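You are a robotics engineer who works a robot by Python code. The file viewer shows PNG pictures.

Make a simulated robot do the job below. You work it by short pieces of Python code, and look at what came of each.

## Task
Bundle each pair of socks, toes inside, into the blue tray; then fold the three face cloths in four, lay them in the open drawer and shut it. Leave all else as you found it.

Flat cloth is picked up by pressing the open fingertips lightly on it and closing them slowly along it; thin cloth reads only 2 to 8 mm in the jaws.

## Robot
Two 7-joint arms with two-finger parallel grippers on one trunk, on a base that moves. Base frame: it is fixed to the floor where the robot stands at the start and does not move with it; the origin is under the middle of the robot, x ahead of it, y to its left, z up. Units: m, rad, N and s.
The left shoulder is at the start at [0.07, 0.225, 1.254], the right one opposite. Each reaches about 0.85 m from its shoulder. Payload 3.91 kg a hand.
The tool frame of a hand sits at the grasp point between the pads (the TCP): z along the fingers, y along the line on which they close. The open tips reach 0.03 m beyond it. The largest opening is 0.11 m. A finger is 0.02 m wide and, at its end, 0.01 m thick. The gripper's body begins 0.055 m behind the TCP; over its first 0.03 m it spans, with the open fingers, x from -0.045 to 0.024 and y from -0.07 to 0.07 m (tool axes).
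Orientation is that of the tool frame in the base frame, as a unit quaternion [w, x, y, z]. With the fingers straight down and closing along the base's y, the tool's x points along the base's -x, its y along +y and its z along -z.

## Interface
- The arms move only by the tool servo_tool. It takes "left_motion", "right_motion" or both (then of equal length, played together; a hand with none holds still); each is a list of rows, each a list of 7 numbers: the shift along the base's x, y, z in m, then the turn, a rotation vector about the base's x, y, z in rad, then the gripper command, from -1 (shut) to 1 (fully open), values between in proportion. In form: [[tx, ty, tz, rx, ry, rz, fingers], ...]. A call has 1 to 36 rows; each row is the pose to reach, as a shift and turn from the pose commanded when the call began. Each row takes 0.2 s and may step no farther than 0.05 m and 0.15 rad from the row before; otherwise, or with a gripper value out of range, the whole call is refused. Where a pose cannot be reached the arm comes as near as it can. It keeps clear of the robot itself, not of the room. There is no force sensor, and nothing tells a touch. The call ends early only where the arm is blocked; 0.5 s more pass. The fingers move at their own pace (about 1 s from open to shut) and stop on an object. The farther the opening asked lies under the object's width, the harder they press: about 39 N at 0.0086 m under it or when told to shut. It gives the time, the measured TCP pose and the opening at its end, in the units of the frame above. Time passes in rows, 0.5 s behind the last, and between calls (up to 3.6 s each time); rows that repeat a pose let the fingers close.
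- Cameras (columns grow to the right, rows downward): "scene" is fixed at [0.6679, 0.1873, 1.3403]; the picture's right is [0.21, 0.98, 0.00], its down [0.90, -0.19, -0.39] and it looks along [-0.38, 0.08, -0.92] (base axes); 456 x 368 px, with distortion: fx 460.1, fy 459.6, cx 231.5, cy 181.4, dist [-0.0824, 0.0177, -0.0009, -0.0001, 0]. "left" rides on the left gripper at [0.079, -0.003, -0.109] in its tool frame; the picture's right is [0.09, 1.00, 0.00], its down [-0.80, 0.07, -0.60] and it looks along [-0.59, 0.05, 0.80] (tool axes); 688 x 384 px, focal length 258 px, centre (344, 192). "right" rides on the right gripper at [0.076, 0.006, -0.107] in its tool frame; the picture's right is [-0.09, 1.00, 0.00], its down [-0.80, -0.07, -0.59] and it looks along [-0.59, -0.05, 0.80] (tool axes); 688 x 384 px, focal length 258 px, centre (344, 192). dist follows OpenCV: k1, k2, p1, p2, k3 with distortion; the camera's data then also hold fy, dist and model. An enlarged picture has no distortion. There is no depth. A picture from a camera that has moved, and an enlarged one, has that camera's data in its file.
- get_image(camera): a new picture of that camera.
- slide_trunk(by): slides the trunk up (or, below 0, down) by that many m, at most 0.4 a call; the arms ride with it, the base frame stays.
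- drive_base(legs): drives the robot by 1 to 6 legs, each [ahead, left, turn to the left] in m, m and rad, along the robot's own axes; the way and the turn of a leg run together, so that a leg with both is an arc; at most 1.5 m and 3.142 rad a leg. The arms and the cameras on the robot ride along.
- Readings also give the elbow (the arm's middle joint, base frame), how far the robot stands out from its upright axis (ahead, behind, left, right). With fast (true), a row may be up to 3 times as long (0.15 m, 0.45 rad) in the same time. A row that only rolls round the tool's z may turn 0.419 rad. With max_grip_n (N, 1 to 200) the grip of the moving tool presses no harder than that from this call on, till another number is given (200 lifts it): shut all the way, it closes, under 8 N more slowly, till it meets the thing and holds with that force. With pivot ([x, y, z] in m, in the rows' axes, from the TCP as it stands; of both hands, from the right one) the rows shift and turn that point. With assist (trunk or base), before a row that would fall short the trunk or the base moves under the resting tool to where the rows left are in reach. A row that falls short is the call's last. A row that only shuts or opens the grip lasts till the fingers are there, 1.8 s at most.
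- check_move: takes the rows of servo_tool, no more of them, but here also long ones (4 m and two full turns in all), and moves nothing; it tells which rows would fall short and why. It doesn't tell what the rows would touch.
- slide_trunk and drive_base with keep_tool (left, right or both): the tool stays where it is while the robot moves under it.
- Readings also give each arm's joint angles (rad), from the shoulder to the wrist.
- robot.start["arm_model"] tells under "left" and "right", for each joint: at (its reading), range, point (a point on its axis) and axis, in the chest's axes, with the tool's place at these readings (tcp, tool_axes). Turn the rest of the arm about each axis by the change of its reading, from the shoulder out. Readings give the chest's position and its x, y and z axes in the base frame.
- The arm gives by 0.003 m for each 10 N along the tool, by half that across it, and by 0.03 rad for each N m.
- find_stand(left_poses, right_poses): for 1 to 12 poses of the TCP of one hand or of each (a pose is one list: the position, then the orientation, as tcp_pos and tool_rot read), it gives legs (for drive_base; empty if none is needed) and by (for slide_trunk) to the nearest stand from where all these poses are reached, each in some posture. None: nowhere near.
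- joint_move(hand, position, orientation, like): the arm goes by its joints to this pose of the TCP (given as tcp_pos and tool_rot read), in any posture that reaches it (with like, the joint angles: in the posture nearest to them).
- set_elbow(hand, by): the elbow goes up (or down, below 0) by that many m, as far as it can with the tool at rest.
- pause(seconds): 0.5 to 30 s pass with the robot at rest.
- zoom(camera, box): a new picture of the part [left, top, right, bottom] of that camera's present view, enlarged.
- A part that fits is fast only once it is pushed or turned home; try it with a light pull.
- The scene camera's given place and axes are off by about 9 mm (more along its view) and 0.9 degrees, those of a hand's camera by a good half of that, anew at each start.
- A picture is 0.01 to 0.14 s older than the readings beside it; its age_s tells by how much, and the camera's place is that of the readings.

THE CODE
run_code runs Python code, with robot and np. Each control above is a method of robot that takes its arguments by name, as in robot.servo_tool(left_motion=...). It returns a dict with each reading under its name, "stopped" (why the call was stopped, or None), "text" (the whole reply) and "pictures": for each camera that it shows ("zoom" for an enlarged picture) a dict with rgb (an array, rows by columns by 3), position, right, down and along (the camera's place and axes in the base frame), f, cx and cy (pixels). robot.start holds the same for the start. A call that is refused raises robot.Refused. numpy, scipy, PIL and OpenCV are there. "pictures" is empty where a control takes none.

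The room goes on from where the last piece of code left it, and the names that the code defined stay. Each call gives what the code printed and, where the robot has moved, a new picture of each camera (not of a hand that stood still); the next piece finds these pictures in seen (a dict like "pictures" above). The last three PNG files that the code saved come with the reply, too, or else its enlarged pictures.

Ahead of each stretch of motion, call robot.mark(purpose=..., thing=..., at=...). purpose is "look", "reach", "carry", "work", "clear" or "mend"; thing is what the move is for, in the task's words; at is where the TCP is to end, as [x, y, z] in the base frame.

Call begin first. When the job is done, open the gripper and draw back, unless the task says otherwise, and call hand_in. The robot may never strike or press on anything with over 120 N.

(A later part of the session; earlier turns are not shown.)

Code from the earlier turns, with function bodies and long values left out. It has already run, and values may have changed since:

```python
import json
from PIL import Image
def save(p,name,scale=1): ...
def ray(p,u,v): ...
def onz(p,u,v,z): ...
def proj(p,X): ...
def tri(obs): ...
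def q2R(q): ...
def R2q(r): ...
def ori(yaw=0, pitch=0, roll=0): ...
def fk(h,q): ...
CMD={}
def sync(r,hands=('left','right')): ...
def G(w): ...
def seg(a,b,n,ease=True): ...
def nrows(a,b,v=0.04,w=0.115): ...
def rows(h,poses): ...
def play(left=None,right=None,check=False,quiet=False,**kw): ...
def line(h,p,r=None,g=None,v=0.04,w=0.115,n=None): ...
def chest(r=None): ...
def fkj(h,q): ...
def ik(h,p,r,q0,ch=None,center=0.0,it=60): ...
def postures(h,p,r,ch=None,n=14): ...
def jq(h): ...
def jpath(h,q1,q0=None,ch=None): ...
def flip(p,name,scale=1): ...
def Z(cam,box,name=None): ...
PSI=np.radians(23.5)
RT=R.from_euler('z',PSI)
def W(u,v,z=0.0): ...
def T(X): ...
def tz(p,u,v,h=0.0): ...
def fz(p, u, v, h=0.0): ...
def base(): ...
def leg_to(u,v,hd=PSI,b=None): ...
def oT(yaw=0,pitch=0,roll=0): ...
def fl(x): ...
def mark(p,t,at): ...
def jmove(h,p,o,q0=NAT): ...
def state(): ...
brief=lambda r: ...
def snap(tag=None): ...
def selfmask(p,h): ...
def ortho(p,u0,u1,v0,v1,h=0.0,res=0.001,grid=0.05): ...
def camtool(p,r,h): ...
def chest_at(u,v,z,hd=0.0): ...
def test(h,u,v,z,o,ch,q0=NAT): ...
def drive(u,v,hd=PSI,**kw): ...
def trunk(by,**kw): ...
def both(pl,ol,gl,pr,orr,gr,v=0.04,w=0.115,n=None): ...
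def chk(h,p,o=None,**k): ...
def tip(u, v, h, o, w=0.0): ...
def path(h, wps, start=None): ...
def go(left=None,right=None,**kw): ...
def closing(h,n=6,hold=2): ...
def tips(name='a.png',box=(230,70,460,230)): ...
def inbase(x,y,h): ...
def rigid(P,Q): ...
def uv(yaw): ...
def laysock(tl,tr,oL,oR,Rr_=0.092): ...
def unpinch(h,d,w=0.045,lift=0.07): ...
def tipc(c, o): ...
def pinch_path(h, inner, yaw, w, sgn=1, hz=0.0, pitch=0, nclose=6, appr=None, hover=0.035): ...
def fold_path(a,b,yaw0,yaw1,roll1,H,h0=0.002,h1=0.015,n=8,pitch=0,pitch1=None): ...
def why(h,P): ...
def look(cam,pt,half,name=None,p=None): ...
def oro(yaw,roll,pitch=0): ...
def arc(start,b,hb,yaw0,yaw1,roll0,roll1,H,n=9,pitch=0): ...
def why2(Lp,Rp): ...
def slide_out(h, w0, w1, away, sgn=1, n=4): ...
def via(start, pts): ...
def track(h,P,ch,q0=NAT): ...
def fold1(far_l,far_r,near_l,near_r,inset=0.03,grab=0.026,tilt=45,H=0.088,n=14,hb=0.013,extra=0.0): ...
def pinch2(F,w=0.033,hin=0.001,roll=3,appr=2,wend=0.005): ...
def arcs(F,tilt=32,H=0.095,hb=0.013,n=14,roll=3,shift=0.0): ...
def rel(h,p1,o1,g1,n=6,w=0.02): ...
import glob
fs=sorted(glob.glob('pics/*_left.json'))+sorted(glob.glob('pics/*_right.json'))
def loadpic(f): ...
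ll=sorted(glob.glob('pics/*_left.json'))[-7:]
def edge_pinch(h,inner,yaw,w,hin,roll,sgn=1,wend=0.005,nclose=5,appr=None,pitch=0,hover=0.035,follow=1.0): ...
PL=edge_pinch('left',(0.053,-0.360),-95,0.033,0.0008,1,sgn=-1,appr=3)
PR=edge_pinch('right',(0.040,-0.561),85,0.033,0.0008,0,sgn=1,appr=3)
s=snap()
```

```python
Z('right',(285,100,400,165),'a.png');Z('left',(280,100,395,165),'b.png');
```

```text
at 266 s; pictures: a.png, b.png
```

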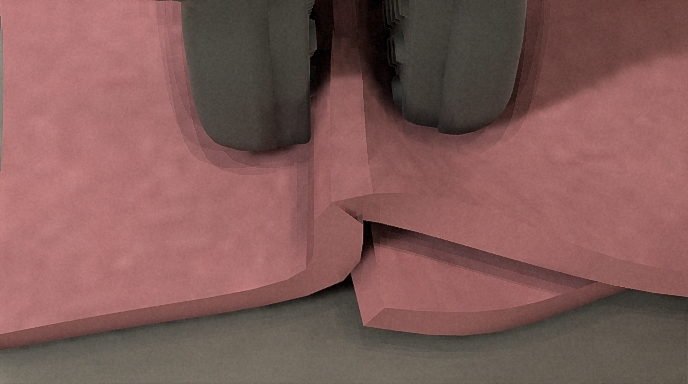

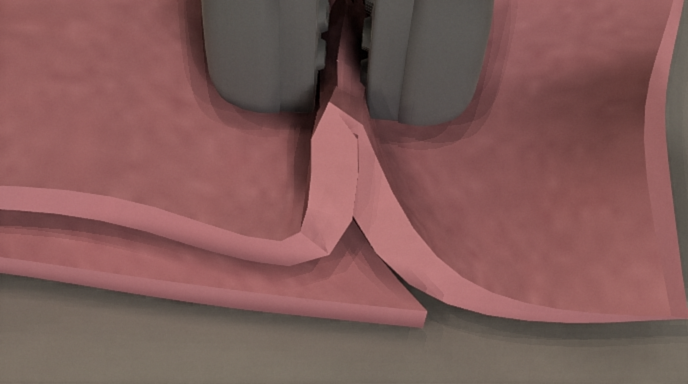

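```python
PL=via(CMD['left'],[(0.066,-0.361,0.025,-95,0,0,2),(0.088,-0.363,0.042,-95,0,0,2)]); PR=via(CMD['right'],[(0.056,-0.562,0.025,85,0,0,2),(0.079,-0.564,0.042,85,0,0,2)])
mark('mend','pink face cloth',PL[-1][0]); go(PL,PR); tips('a.png',(200,40,490,220)); s=snap()
save(np.hstack([ortho(s['left'],-0.02,0.25,-0.55,-0.28,h=0.005,res=0.0005),ortho(s['right'],-0.02,0.25,-0.66,-0.39,h=0.005,res=0.0005)]),'b.png')
```

```text
t 267.7 chest z 1.3673 base [-0.2608 -0.4439] -5.22
  left T [ 0.0884 -0.3638  0.0723] err [ 0.0004 -0.0008  0.0003] w 0.0032 q [-0.27  0.11 -0.39  1.83  0.04 -1.54 -1.21]
  right T [ 0.0787 -0.5635  0.0723] err [-0.0003  0.0005  0.0003] w 0.0053 q [-0.19  0.08 -0.34  1.76 -0.54 -1.55 -0.68]
at 268 s; pictures: scene, right, left, a.png, b.png
```

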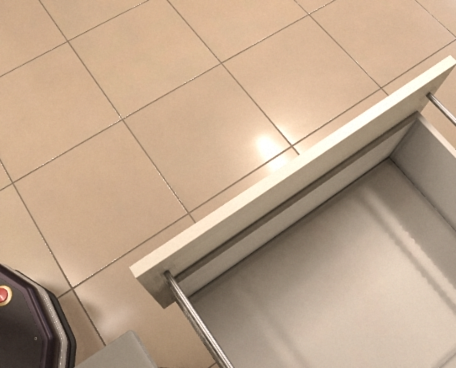

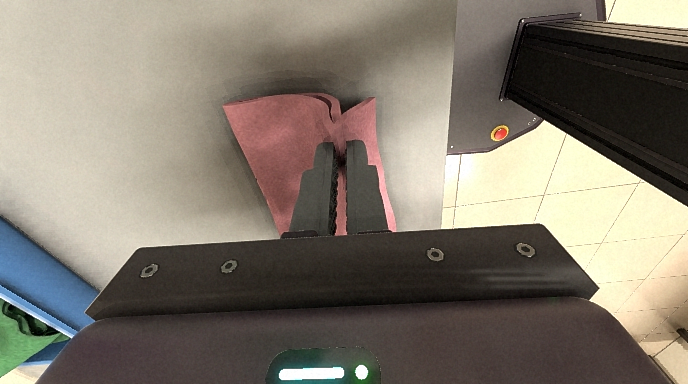

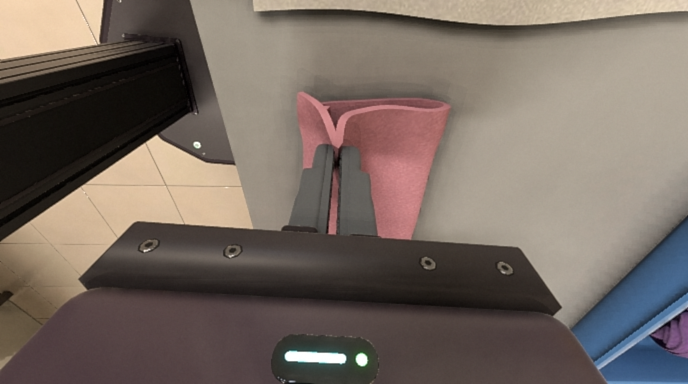

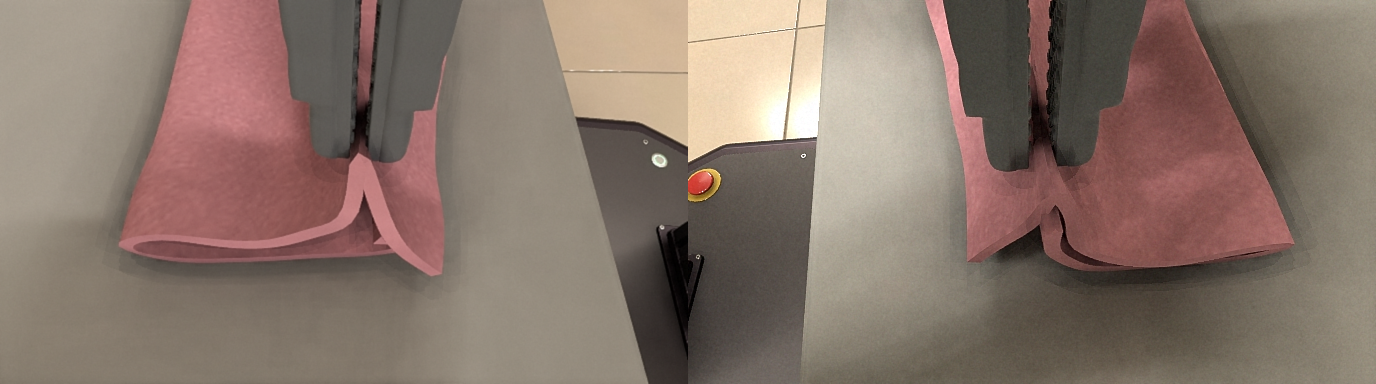

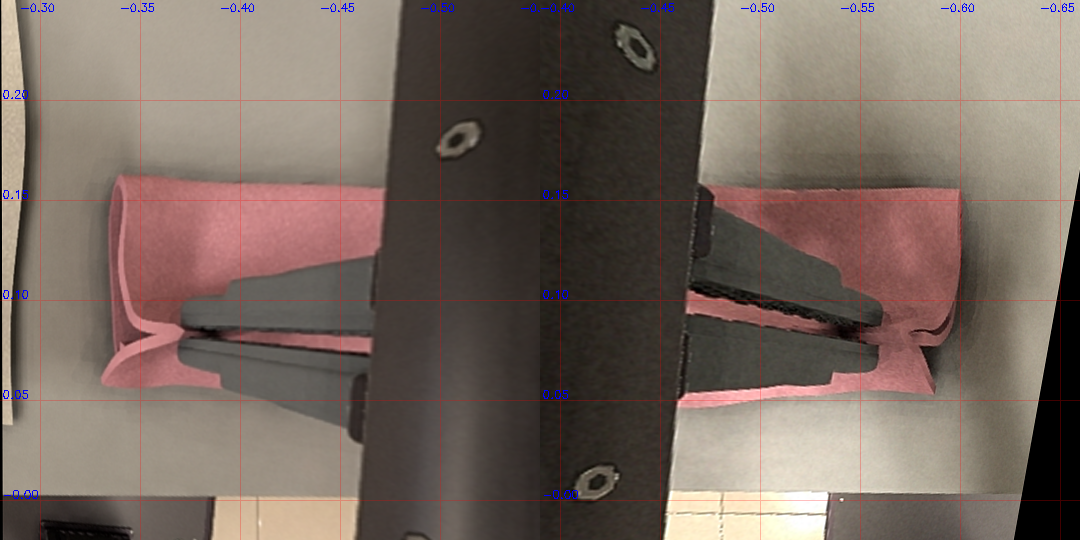

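```python
def downrel(h,p1,o1,g1,dz):
    p=CMD[h][0]
    return path(h,[(p-[0,0,dz],None,None,2),(None,None,G(0.025),2),(None,None,None,1),(p+[0,0,0.015],None,None,2),(p1,o1,g1,14)])
PL=downrel('left',W(0.07,-0.365,0.11),oT(-5,0),G(0.045),0.028); PR=downrel('right',W(0.06,-0.56,0.11),oT(-5,0),G(0.045),0.028)
why2(PL,PR)
```

```text
21 every row is in reach
at 268 s; pictures: scene
```

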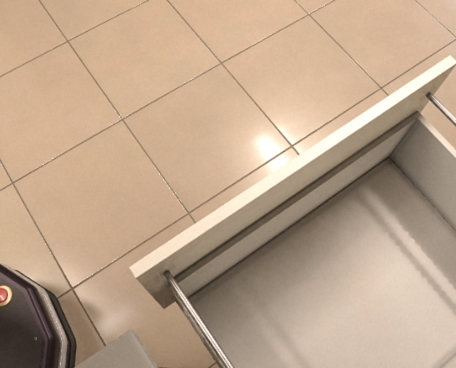

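```python
mark('mend','pink face cloth',PL[6][0]); go(PL[:7],PR[:7]); tips('a.png',(200,40,490,220)); s=snap()
save(np.hstack([ortho(s['left'],-0.02,0.25,-0.55,-0.28,h=0.005,res=0.0005),ortho(s['right'],-0.02,0.25,-0.66,-0.39,h=0.005,res=0.0005)]),'b.png')
```

```text
t 275.2 chest z 1.3673 base [-0.2608 -0.4439] -5.22
  left T [ 0.087  -0.363   0.0874] err [-0.001   0.      0.0004] w 0.0253 q [-0.28  0.12 -0.39  1.88  0.03 -1.58 -1.2 ]
  right T [ 0.0782 -0.5641  0.087 ] err [-0.0008 -0.0001 -0.    ] w 0.0255 q [-0.2   0.05 -0.31  1.8  -0.56 -1.6  -0.7 ]
at 275 s; pictures: scene, right, left, a.png, b.png
```

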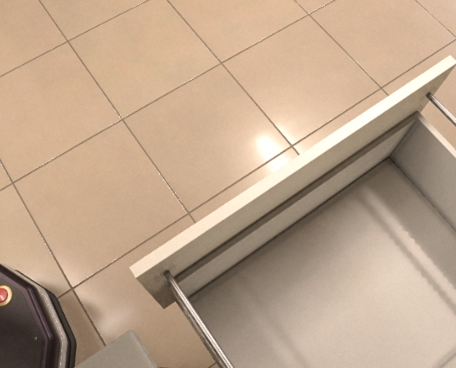

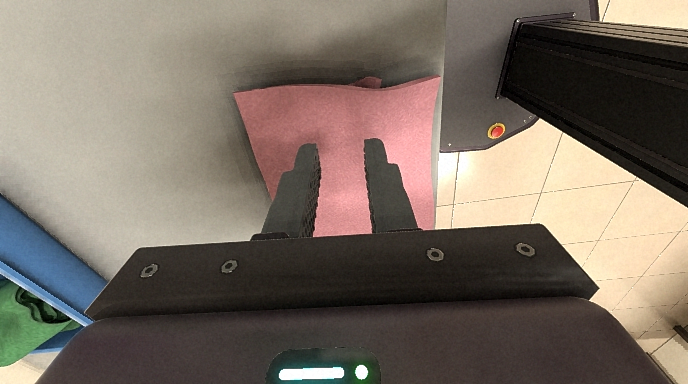

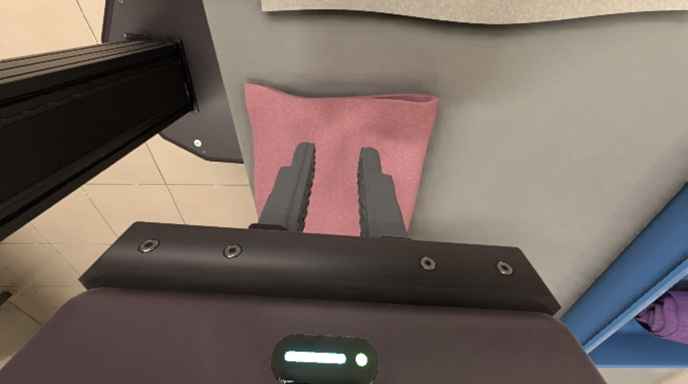

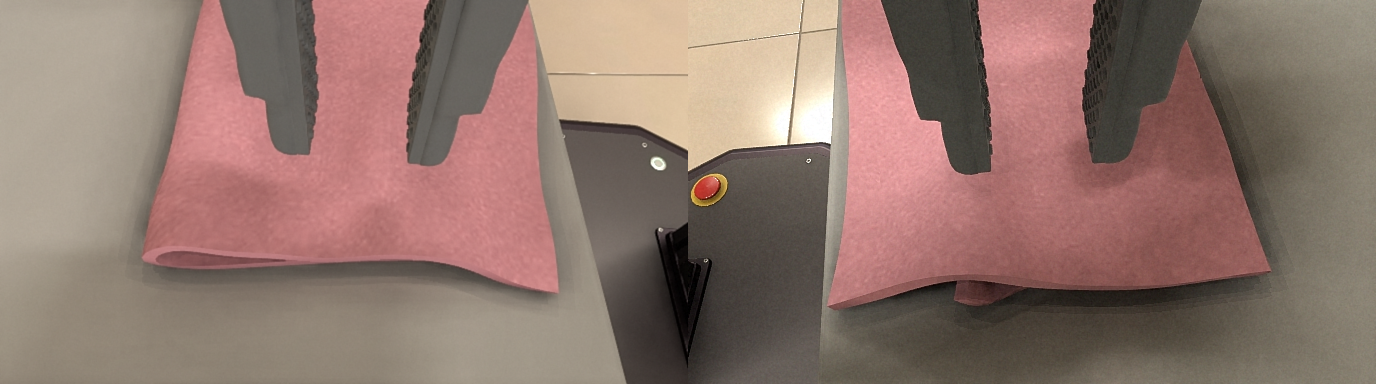

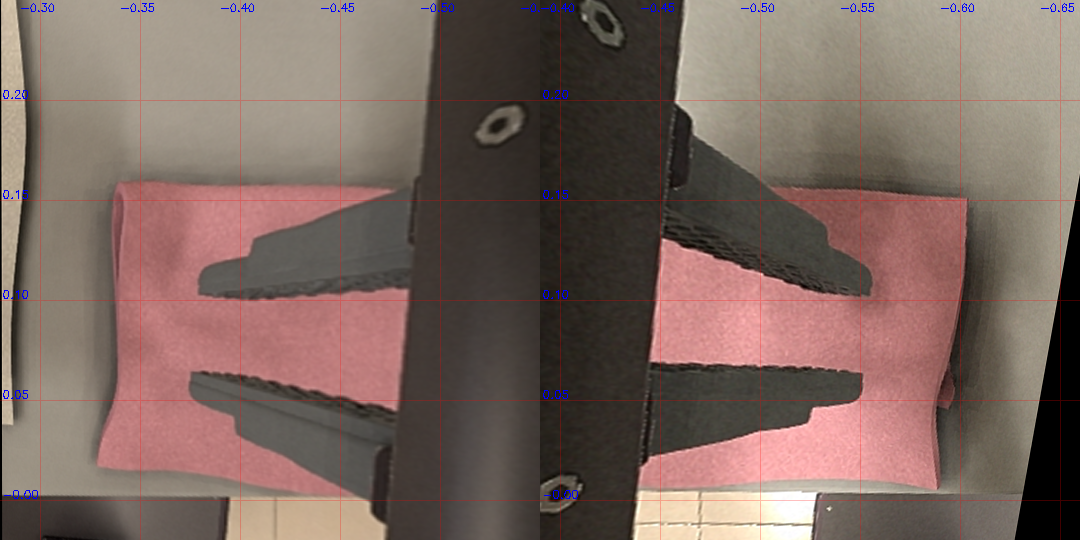

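```python
def plain_pinch(h,c,yaw,w,hz=0.0,pitch=0,appr=None,hover=0.03,nclose=5):
    o=oT(yaw,pitch)
    P=path(h,[(tip(*c,hover,o),o,G(w),appr),(tip(*c,hz+0.008,o),o,None,2),(tip(*c,hz,o),o,None,2)])
    return P+path(h,[(None,None,-1.0,nclose),(None,None,None,2)],start=P[-1])
PL=plain_pinch('left',(0.030,-0.372),-5,0.04,hz=0.0005,appr=14); PR=plain_pinch('right',(0.022,-0.549),-5,0.04,hz=0.0005,appr=14)
mark('mend','pink face cloth',PL[-1][0]); go(PL,PR); tips('a.png',(200,40,490,220))
```

```text
t 282.0 chest z 1.3672 base [-0.2608 -0.4439] -5.22
  left T [ 0.0292 -0.3791  0.0343] err [-0.0008 -0.0071  0.0038] w 0.0046 q [-0.39  0.04 -0.54  1.78  0.74 -1.35 -0.21]
  right T [ 0.0222 -0.5429  0.0341] err [0.0002 0.0061 0.0036] w 0.0047 q [-0.32  0.16 -0.57  1.77  0.21 -1.4   0.39]
at 282 s; pictures: scene, right, left, a.png
```

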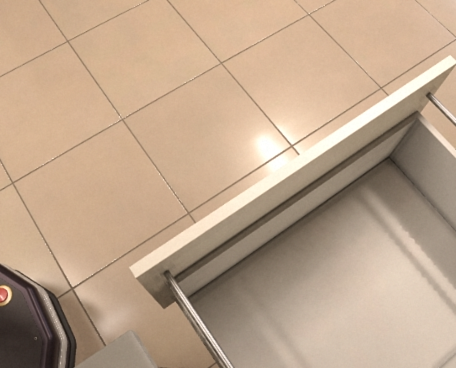

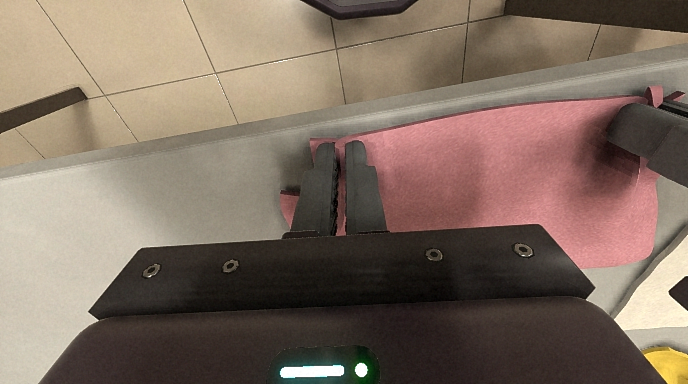

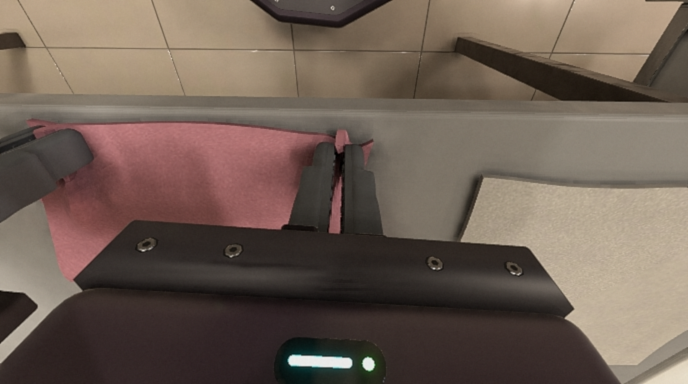

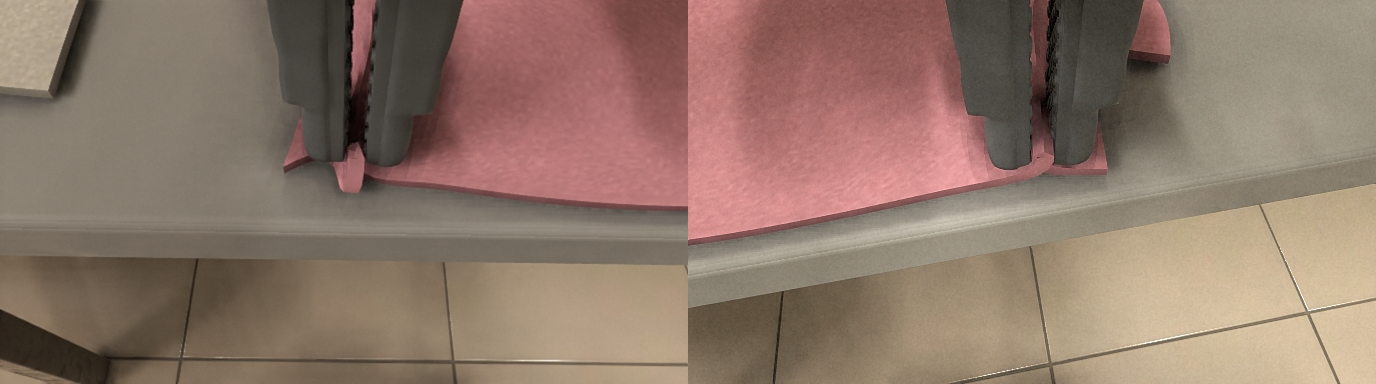

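```python
def mv(h,u0,v0,pts,yaw=-5):
    return via(CMD[h],[(u0+du,v0-0.087*du,hh,yaw,0,pt,n) for du,hh,pt,n in pts])
pts=[(0.004,0.02,0,1),(0.03,0.065,-3,2),(0.08,0.1,-8,2),(0.135,0.112,-12,3)]
PL=mv('left',0.030,-0.381,pts);PR=mv('right',0.022,-0.541,pts)
mark('mend','pink face cloth',PL[-1][0]); go(PL,PR); s=snap()
save(np.hstack([ortho(s['left'],-0.02,0.25,-0.6,-0.28,h=0.005,res=0.0005),ortho(s['right'],-0.02,0.25,-0.66,-0.34,h=0.005,res=0.0005)]),'b.png')
```

```text
Traceback (most recent call last):
  File "code94", line 5, in <module>
    mark('mend','pink face cloth',PL[-1][0]); go(PL,PR); s=snap()
                                              ~~^^^^^^^
  File "code26", line 18, in go
    if 'every row is in reach' not in t or 'short' in t: raise Exception('CHECK: '+t)
                                                         ^^^^^^^^^^^^^^^^^^^^^^^^^^^^
Exception: CHECK: left hand would fall short: row 7, 8 (row 7: the arm would meet the robot's body; short by 0.018 m and 0.017 rad; another posture of the arm reaches the last pose; with assist the robot looks for a place from which the rows are in reach)
at 282 s; pictures: scene
```

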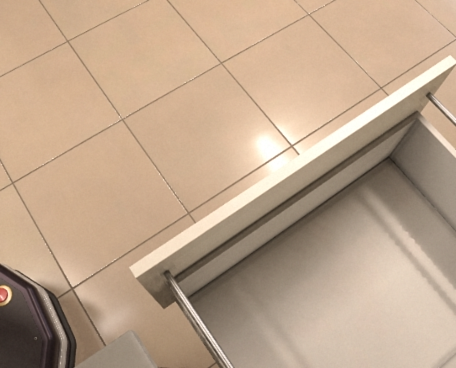

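```python
pts=[(0.004,0.02,0,1),(0.03,0.065,0,2),(0.08,0.1,0,2),(0.13,0.108,0,3)]
PL=mv('left',0.030,-0.381,pts);PR=mv('right',0.022,-0.541,pts)
mark('mend','pink face cloth',PL[-1][0]); go(PL,PR); s=snap()
save(np.hstack([ortho(s['left'],-0.02,0.25,-0.6,-0.28,h=0.005,res=0.0005),ortho(s['right'],-0.02,0.25,-0.66,-0.34,h=0.005,res=0.0005)]),'b.png')
```

```text
t 284.8 chest z 1.3675 base [-0.2608 -0.4439] -5.22
  left T [ 0.1603 -0.3948  0.1381] err [ 0.0003 -0.0024  0.0001] w 0.0044 q [-0.03  0.01 -0.38  1.78  0.02 -1.74  0.36]
  right T [ 0.1519 -0.5507  0.1382] err [-0.0001  0.0017  0.0002] w 0.0044 q [ 0.02  0.02 -0.48  1.73  0.18 -1.74  0.3 ]
at 285 s; pictures: scene, right, left, b.png
```

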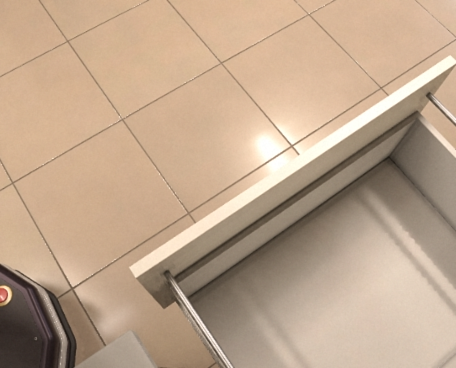

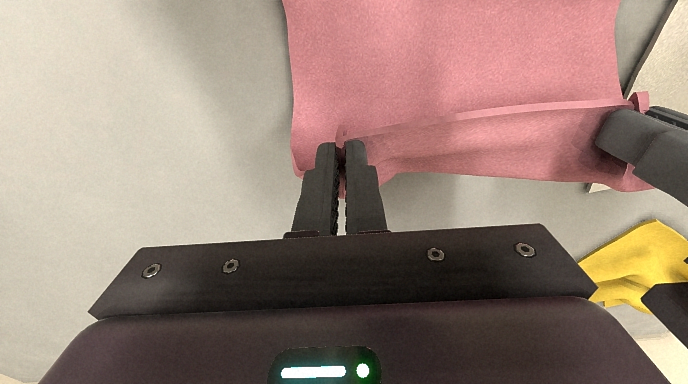

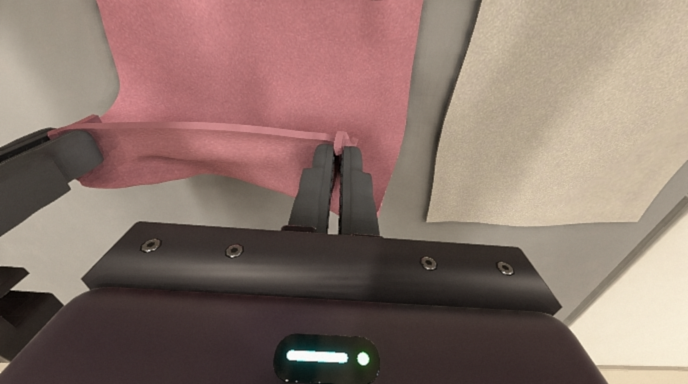

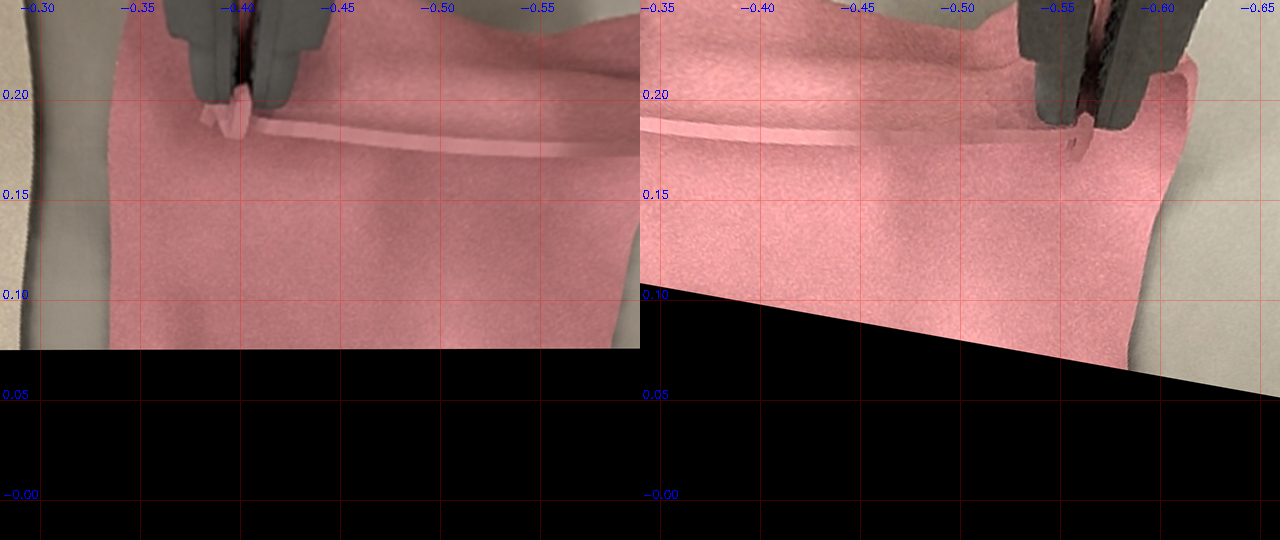

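```python
pts=[(0.095,0.09,0,2),(0.06,0.05,0,2)]
PL=mv('left',0.030,-0.382,pts);PR=mv('right',0.022,-0.54,pts)
go(PL,PR); s=snap()
save(np.hstack([ortho(s['left'],-0.02,0.25,-0.6,-0.28,h=0.005,res=0.0005),ortho(s['right'],-0.02,0.25,-0.66,-0.34,h=0.005,res=0.0005)]),'b.png')
```

```text
t 286.4 chest z 1.3675 base [-0.2608 -0.4439] -5.22
  left T [ 0.0893 -0.389   0.0801] err [-0.0007 -0.0018  0.0001] w 0.0044 q [-0.22  0.11 -0.46  1.82  0.05 -1.56  0.42]
  right T [ 0.0813 -0.544   0.0804] err [-0.0007  0.0013  0.0004] w 0.0044 q [-0.17  0.1  -0.55  1.77  0.21 -1.57  0.36]
at 287 s; pictures: scene, right, left, b.png
```

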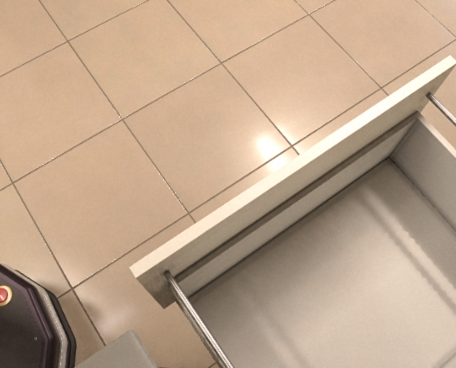

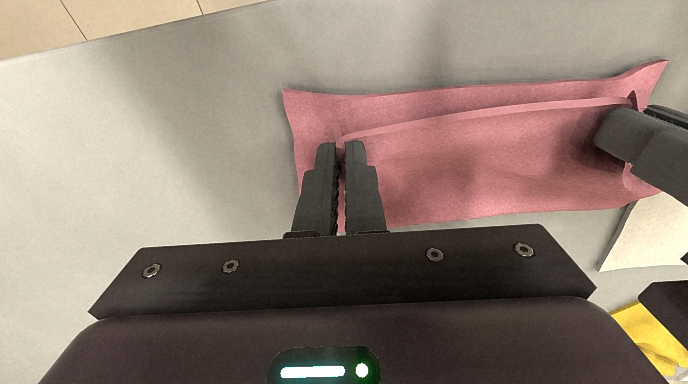

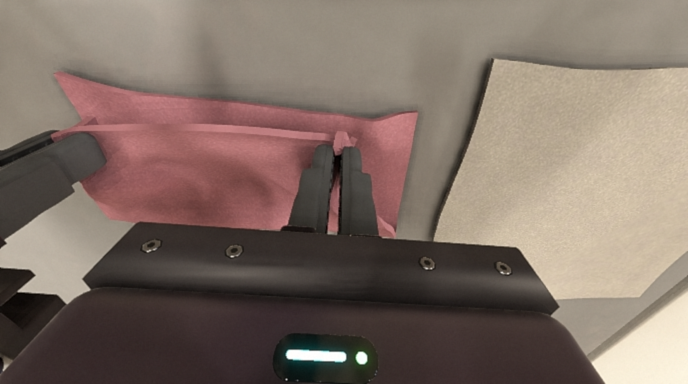

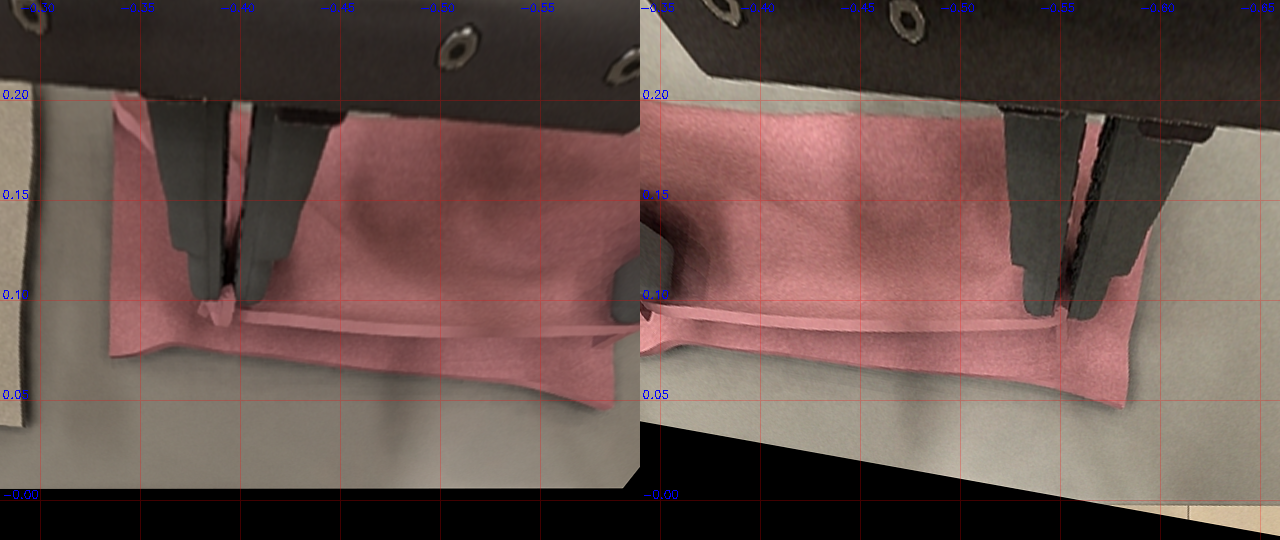

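```python
o=oT(-5,0)
PL=path('left',[(tip(0.092,-0.381,0.009,o),o,None,3),(None,None,G(0.035),3),(None,None,None,1),(W(0.11,-0.37,0.13),o,G(0.045),4)])
PR=path('right',[(tip(0.073,-0.537,0.009,o),o,None,3),(None,None,G(0.035),3),(None,None,None,1),(W(0.10,-0.56,0.13),o,G(0.045),4)])
mark('mend','pink face cloth',PL[2][0]); go(PL,PR); s=snap()
save(np.hstack([ortho(s['left'],-0.02,0.25,-0.6,-0.28,h=0.008,res=0.0005),ortho(s['right'],-0.02,0.25,-0.66,-0.34,h=0.008,res=0.0005)]),'b.png')
```

```text
t 290.0 chest z 1.3675 base [-0.2608 -0.4439] -5.22
  left T [ 0.1097 -0.3701  0.1299] err [-0.0003 -0.0001 -0.0001] w 0.0454 q [-0.2   0.08 -0.38  1.93  0.02 -1.71  0.36]
  right T [ 0.0998 -0.5606  0.1301] err [-0.0002 -0.0006  0.0001] w 0.0452 q [-0.13  0.1  -0.5   1.88  0.19 -1.72  0.32]
at 290 s; pictures: scene, right, left, b.png
```

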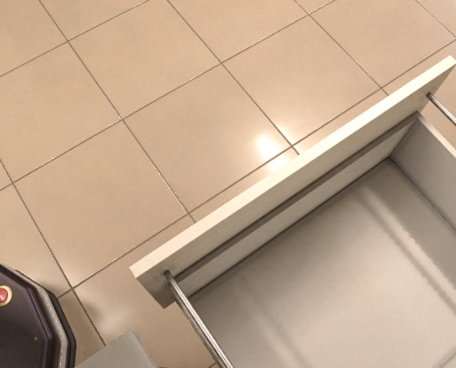

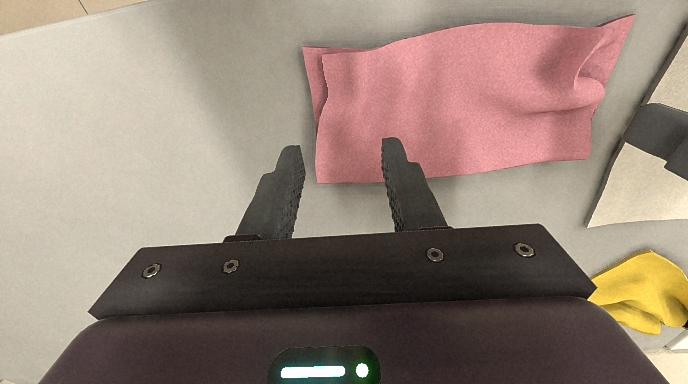

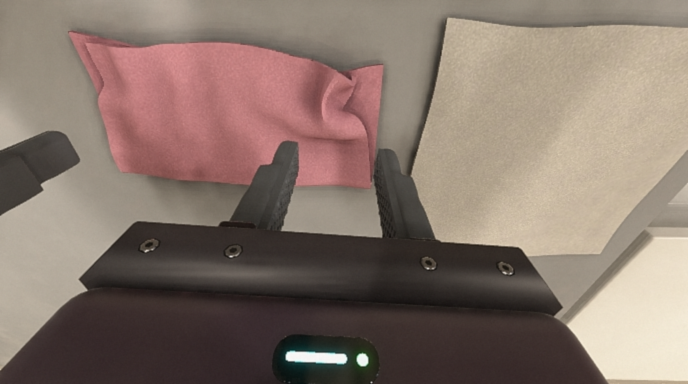

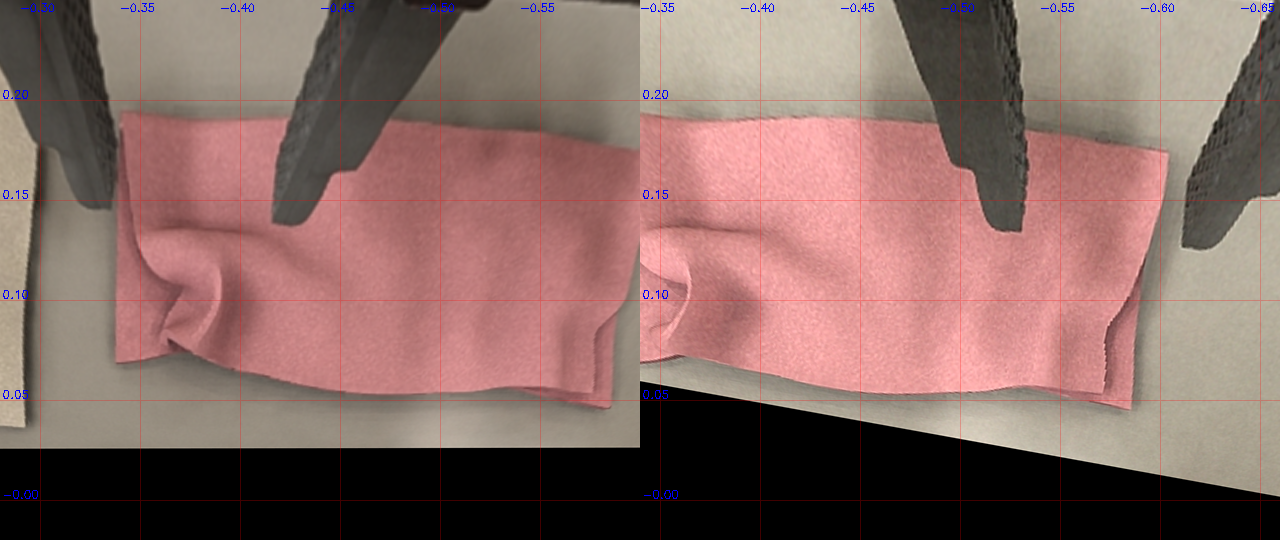

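```python
Z('left',(280,45,400,150),'a.png'); Z('right',(530,5,660,125),'b.png');
```

```text
at 290 s; pictures: a.png, b.png
```

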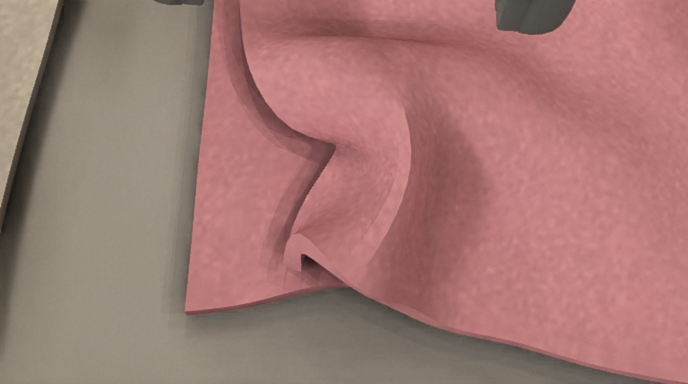

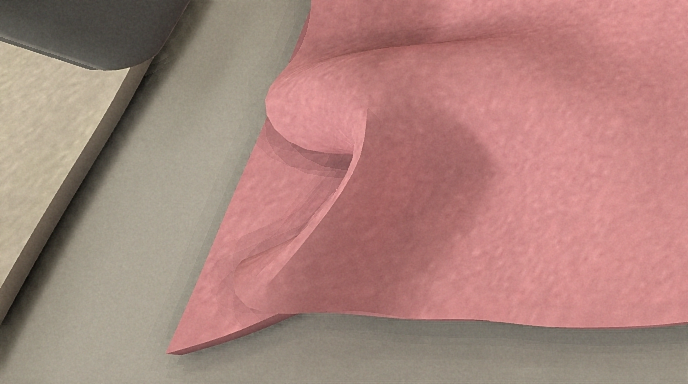

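```python
mark('reach','pink face cloth',W(0.13,-0.3,0.13))
drive(-0.26,-0.17,PSI); state(); s=snap('21')
save(np.hstack([ortho(s['left'],-0.02,0.35,-0.45,0.02,h=0.005),ortho(s['right'],-0.02,0.35,-0.66,-0.1,h=0.008)]),'b.png',1.3)
def fold2(h,edge,target,yaw,sgn,grab=0.034,w=0.041,hin=0.004,roll=6,tilt=35,H=0.08,hb=0.02,n=13,appr=None,delta=0.006):
    # edge: middle of the moving edge; target: middle of the resting edge; sgn*uv(yaw) points from the edge to the target
    d=uv(yaw)*sgn; P1=edge_pinch(h,np.array(edge)+d*grab,yaw,w,hin,roll,sgn=sgn,appr=appr,follow=0.0)
    PA=arc(P1[-1],np.array(target)-d*(grab+delta),hb,yaw,yaw,roll*sgn,-tilt*sgn,H,n=n)
    return P1,PA
P1,PA=fold2('right',(0.13,-0.339),(0.108,-0.594),-5,-1,appr=3)
why('right',P1+PA)
```

```text
t 292.4 chest z 1.3675 base [-0.26   -0.1809] 0.74
  left T [ 0.0992 -0.0683  0.1299] err [0. 0. 0.] w 0.0454 q [-0.2   0.09 -0.38  1.93  0.02 -1.71  0.37]
  right T [ 0.1079 -0.2589  0.1301] err [0. 0. 0.] w 0.0452 q [-0.13  0.1  -0.5   1.88  0.19 -1.72  0.32]
right 27 every row is in reach
at 292 s; pictures: scene, right, left, b.png
```

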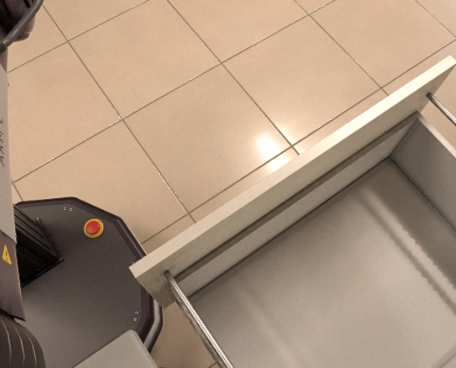

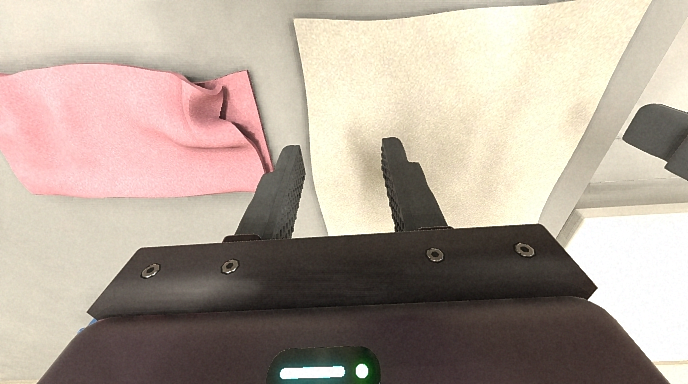

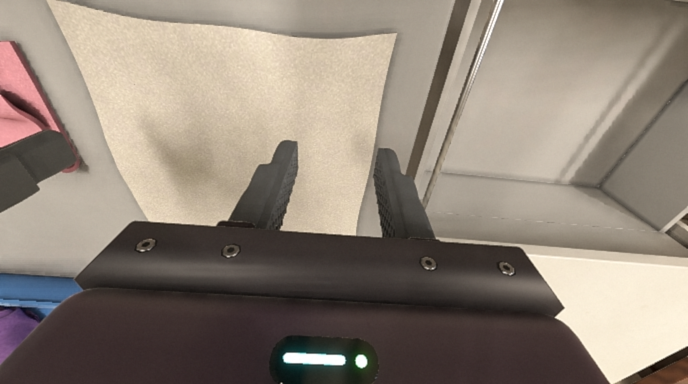

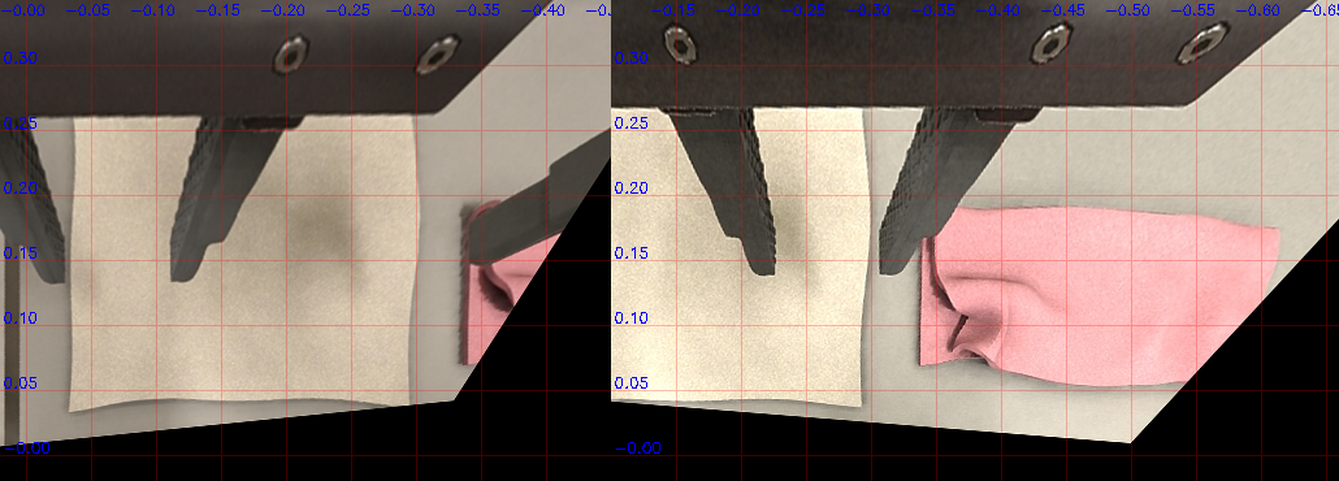

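```python
P1=edge_pinch('right',(0.139,-0.340-0.036),-2,0.043,0.004,6,sgn=-1,appr=4,follow=0.0)
mark('reach','pink face cloth',P1[-1][0]); go(right=P1); Z('right',(200,40,490,220),'a.png'); s=snap(); look('left',(0.13,-0.37,0.01),0.09,'c.png')
save(ortho(s['right'],0.0,0.25,-0.66,-0.28,h=0.008,res=0.0005),'b.png')
```

```text
t 297.1 chest z 1.3676 base [-0.26   -0.1809] 0.62
  left T [ 0.0989 -0.0692  0.1301] err [-0.0003 -0.0009  0.0002] w 0.0454 q [-0.2   0.09 -0.38  1.93  0.02 -1.71  0.37]
  right T [ 0.1409 -0.3522  0.0355] err [ 0.0011 -0.0007  0.0039] w 0.007 q [-0.09  0.12 -0.33  1.58  0.16 -1.48  0.23]
at 297 s; pictures: scene, right, a.png, c.png, b.png
```

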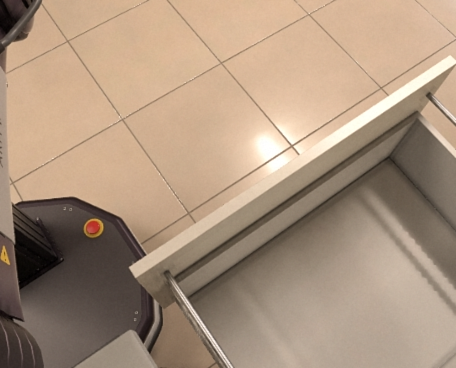

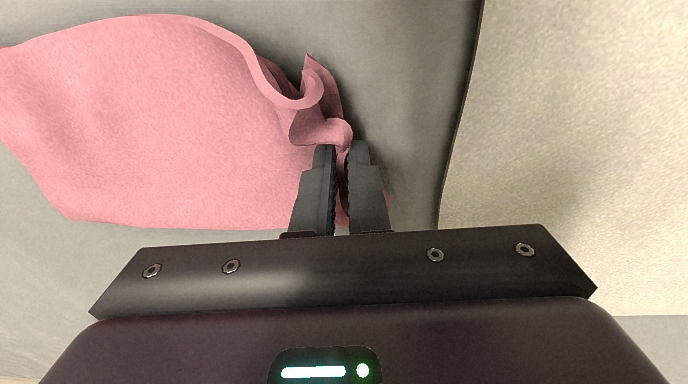

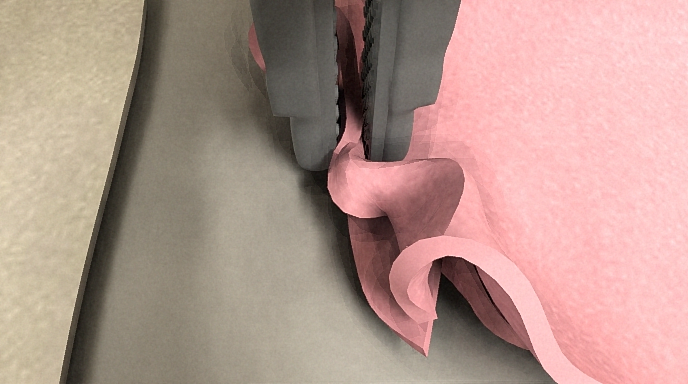

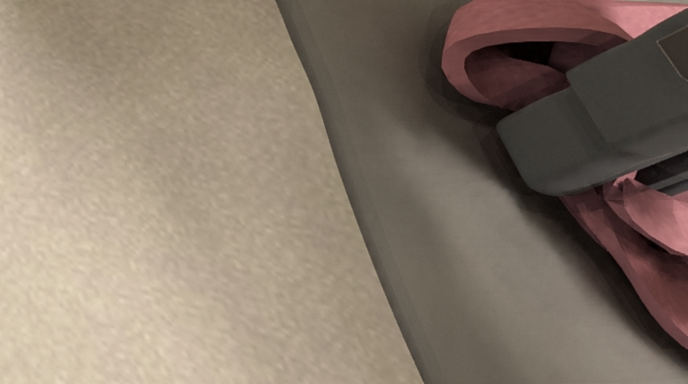

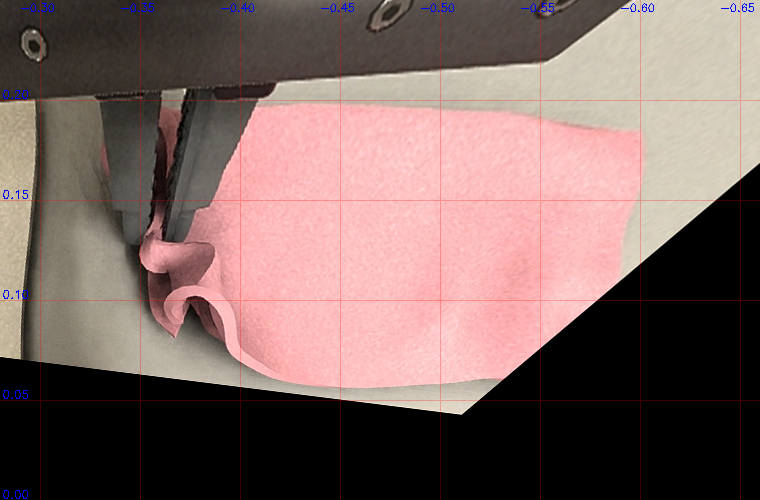

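```python
PA=arc(CMD['right'],(0.123,-0.590+0.042),0.02,-2,-8,-6,35,0.082,n=13)
mark('work','pink face cloth',PA[-1][0]); go(right=PA[:7]); Z('right',(150,10,500,220),'a.png'); s=snap(); flip(s['left'],'c.png')
save(ortho(s['right'],0.0,0.25,-0.66,-0.28,h=0.008,res=0.0005),'b.png')
```

```text
t 300.0 chest z 1.3672 base [-0.26   -0.1809] 0.62
  left T [ 0.0993 -0.0696  0.13  ] err [ 0.0001 -0.0012  0.0001] w 0.0454 q [-0.2   0.09 -0.38  1.93  0.02 -1.71  0.37]
  right T [ 0.1297 -0.4722  0.1215] err [ 0.0001 -0.0009 -0.0003] w 0.0059 q [-0.05 -0.18  0.36  1.8   0.57 -1.8  -0.84]
at 300 s; pictures: scene, right, a.png, c.png, b.png
```

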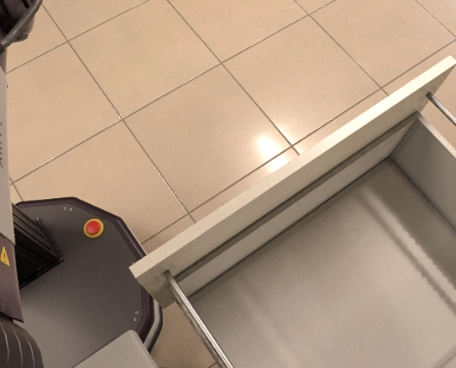

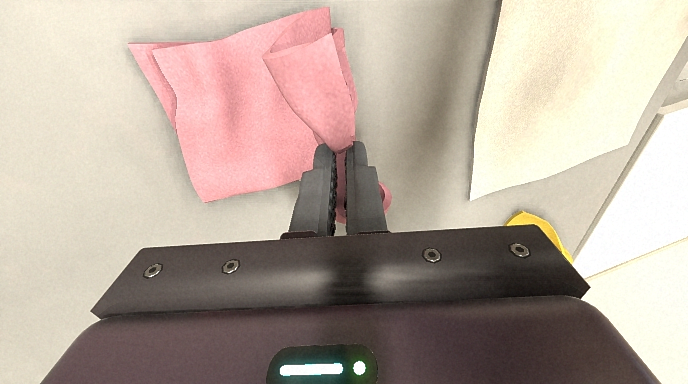

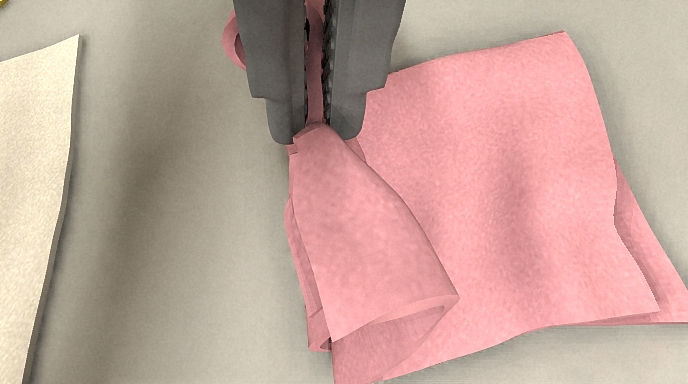

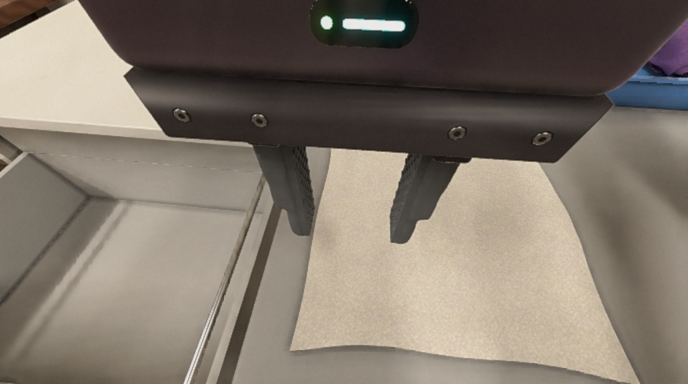

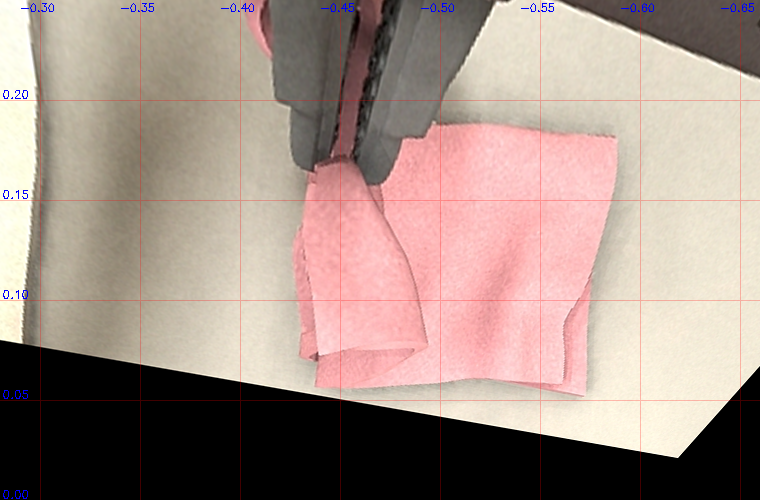

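```python
PA2=[[p+RT.apply([0.002,0.008,0])*min(1,(i+1)/4),o,g] for i,(p,o,g) in enumerate(PA[7:])]
go(right=PA2); Z('right',(150,10,500,220),'a.png')
P=rel('right',W(0.13,-0.5,0.13),oT(-8,0),G(0.045),n=6,w=0.024)
mark('clear','pink face cloth',P[-1][0]); go(right=P); s=snap(); Z('right',(170,10,520,220),'c.png')
save(ortho(s['right'],0.0,0.25,-0.66,-0.35,h=0.012,res=0.0005),'b.png')
```

```text
t 302.5 chest z 1.3672 base [-0.26   -0.1809] 0.62
  left T [ 0.0992 -0.0698  0.13  ] err [-0.     -0.0015  0.0001] w 0.0454 q [-0.2   0.09 -0.38  1.93  0.02 -1.71  0.37]
  right T [ 0.1233 -0.5584  0.0445] err [ 0.0007 -0.0013 -0.0001] w 0.0049 q [ 0.32 -0.12  1.01  1.27  0.46 -1.8  -1.23]
Traceback (most recent call last):
  File "code102", line 4, in <module>
    mark('clear','pink face cloth',P[-1][0]); go(right=P); s=snap(); Z('right',(170,10,520,220),'c.png')
                                              ~~^^^^^^^^^
  File "code26", line 18, in go
    if 'every row is in reach' not in t or 'short' in t: raise Exception('CHECK: '+t)
                                                         ^^^^^^^^^^^^^^^^^^^^^^^^^^^^
Exception: CHECK: right hand would fall short: row 11 (row 11: the arm would meet the robot's body; short by 0.005 m and 0.035 rad; another posture of the arm reaches the last pose; with assist the robot looks for a place from which the rows are in reach)
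at 302 s; pictures: scene, right, a.png
```

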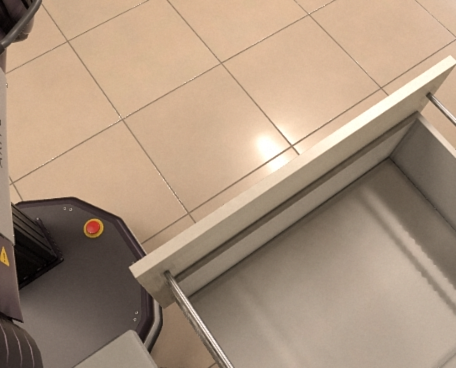

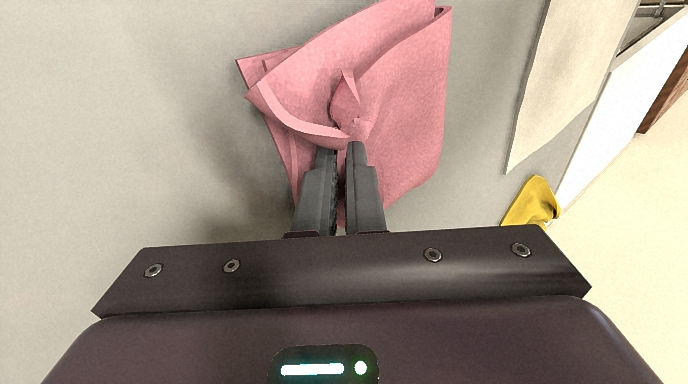

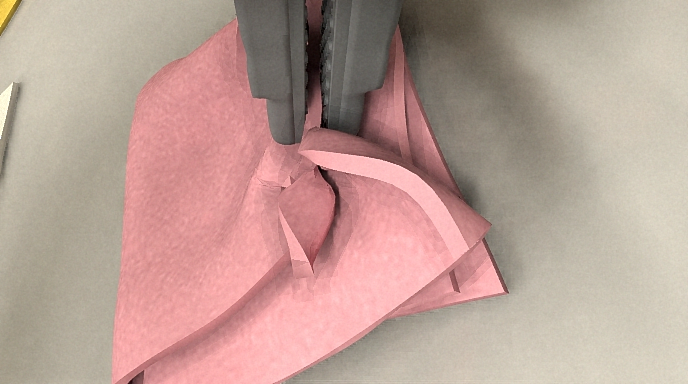

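```python
P=rel('right',W(0.12,-0.5,0.12),oT(-8,4),G(0.045),n=6,w=0.024)
mark('clear','pink face cloth',P[-1][0]); go(right=P); s=snap(); Z('right',(170,10,520,220),'c.png')
save(ortho(s['right'],0.0,0.25,-0.66,-0.35,h=0.012,res=0.0005),'b.png')
```

```text
t 305.9 chest z 1.3679 base [-0.26   -0.1809] 0.62
  left T [ 0.0991 -0.0698  0.1301] err [-0.0001 -0.0015  0.0002] w 0.0454 q [-0.2   0.09 -0.38  1.93  0.02 -1.71  0.37]
  right T [ 0.1204 -0.5014  0.1198] err [ 0.0004 -0.0014 -0.0002] w 0.0446 q [-0.2   0.02  0.12  1.88  0.77 -1.62 -0.72]
at 306 s; pictures: scene, right, c.png, b.png
```

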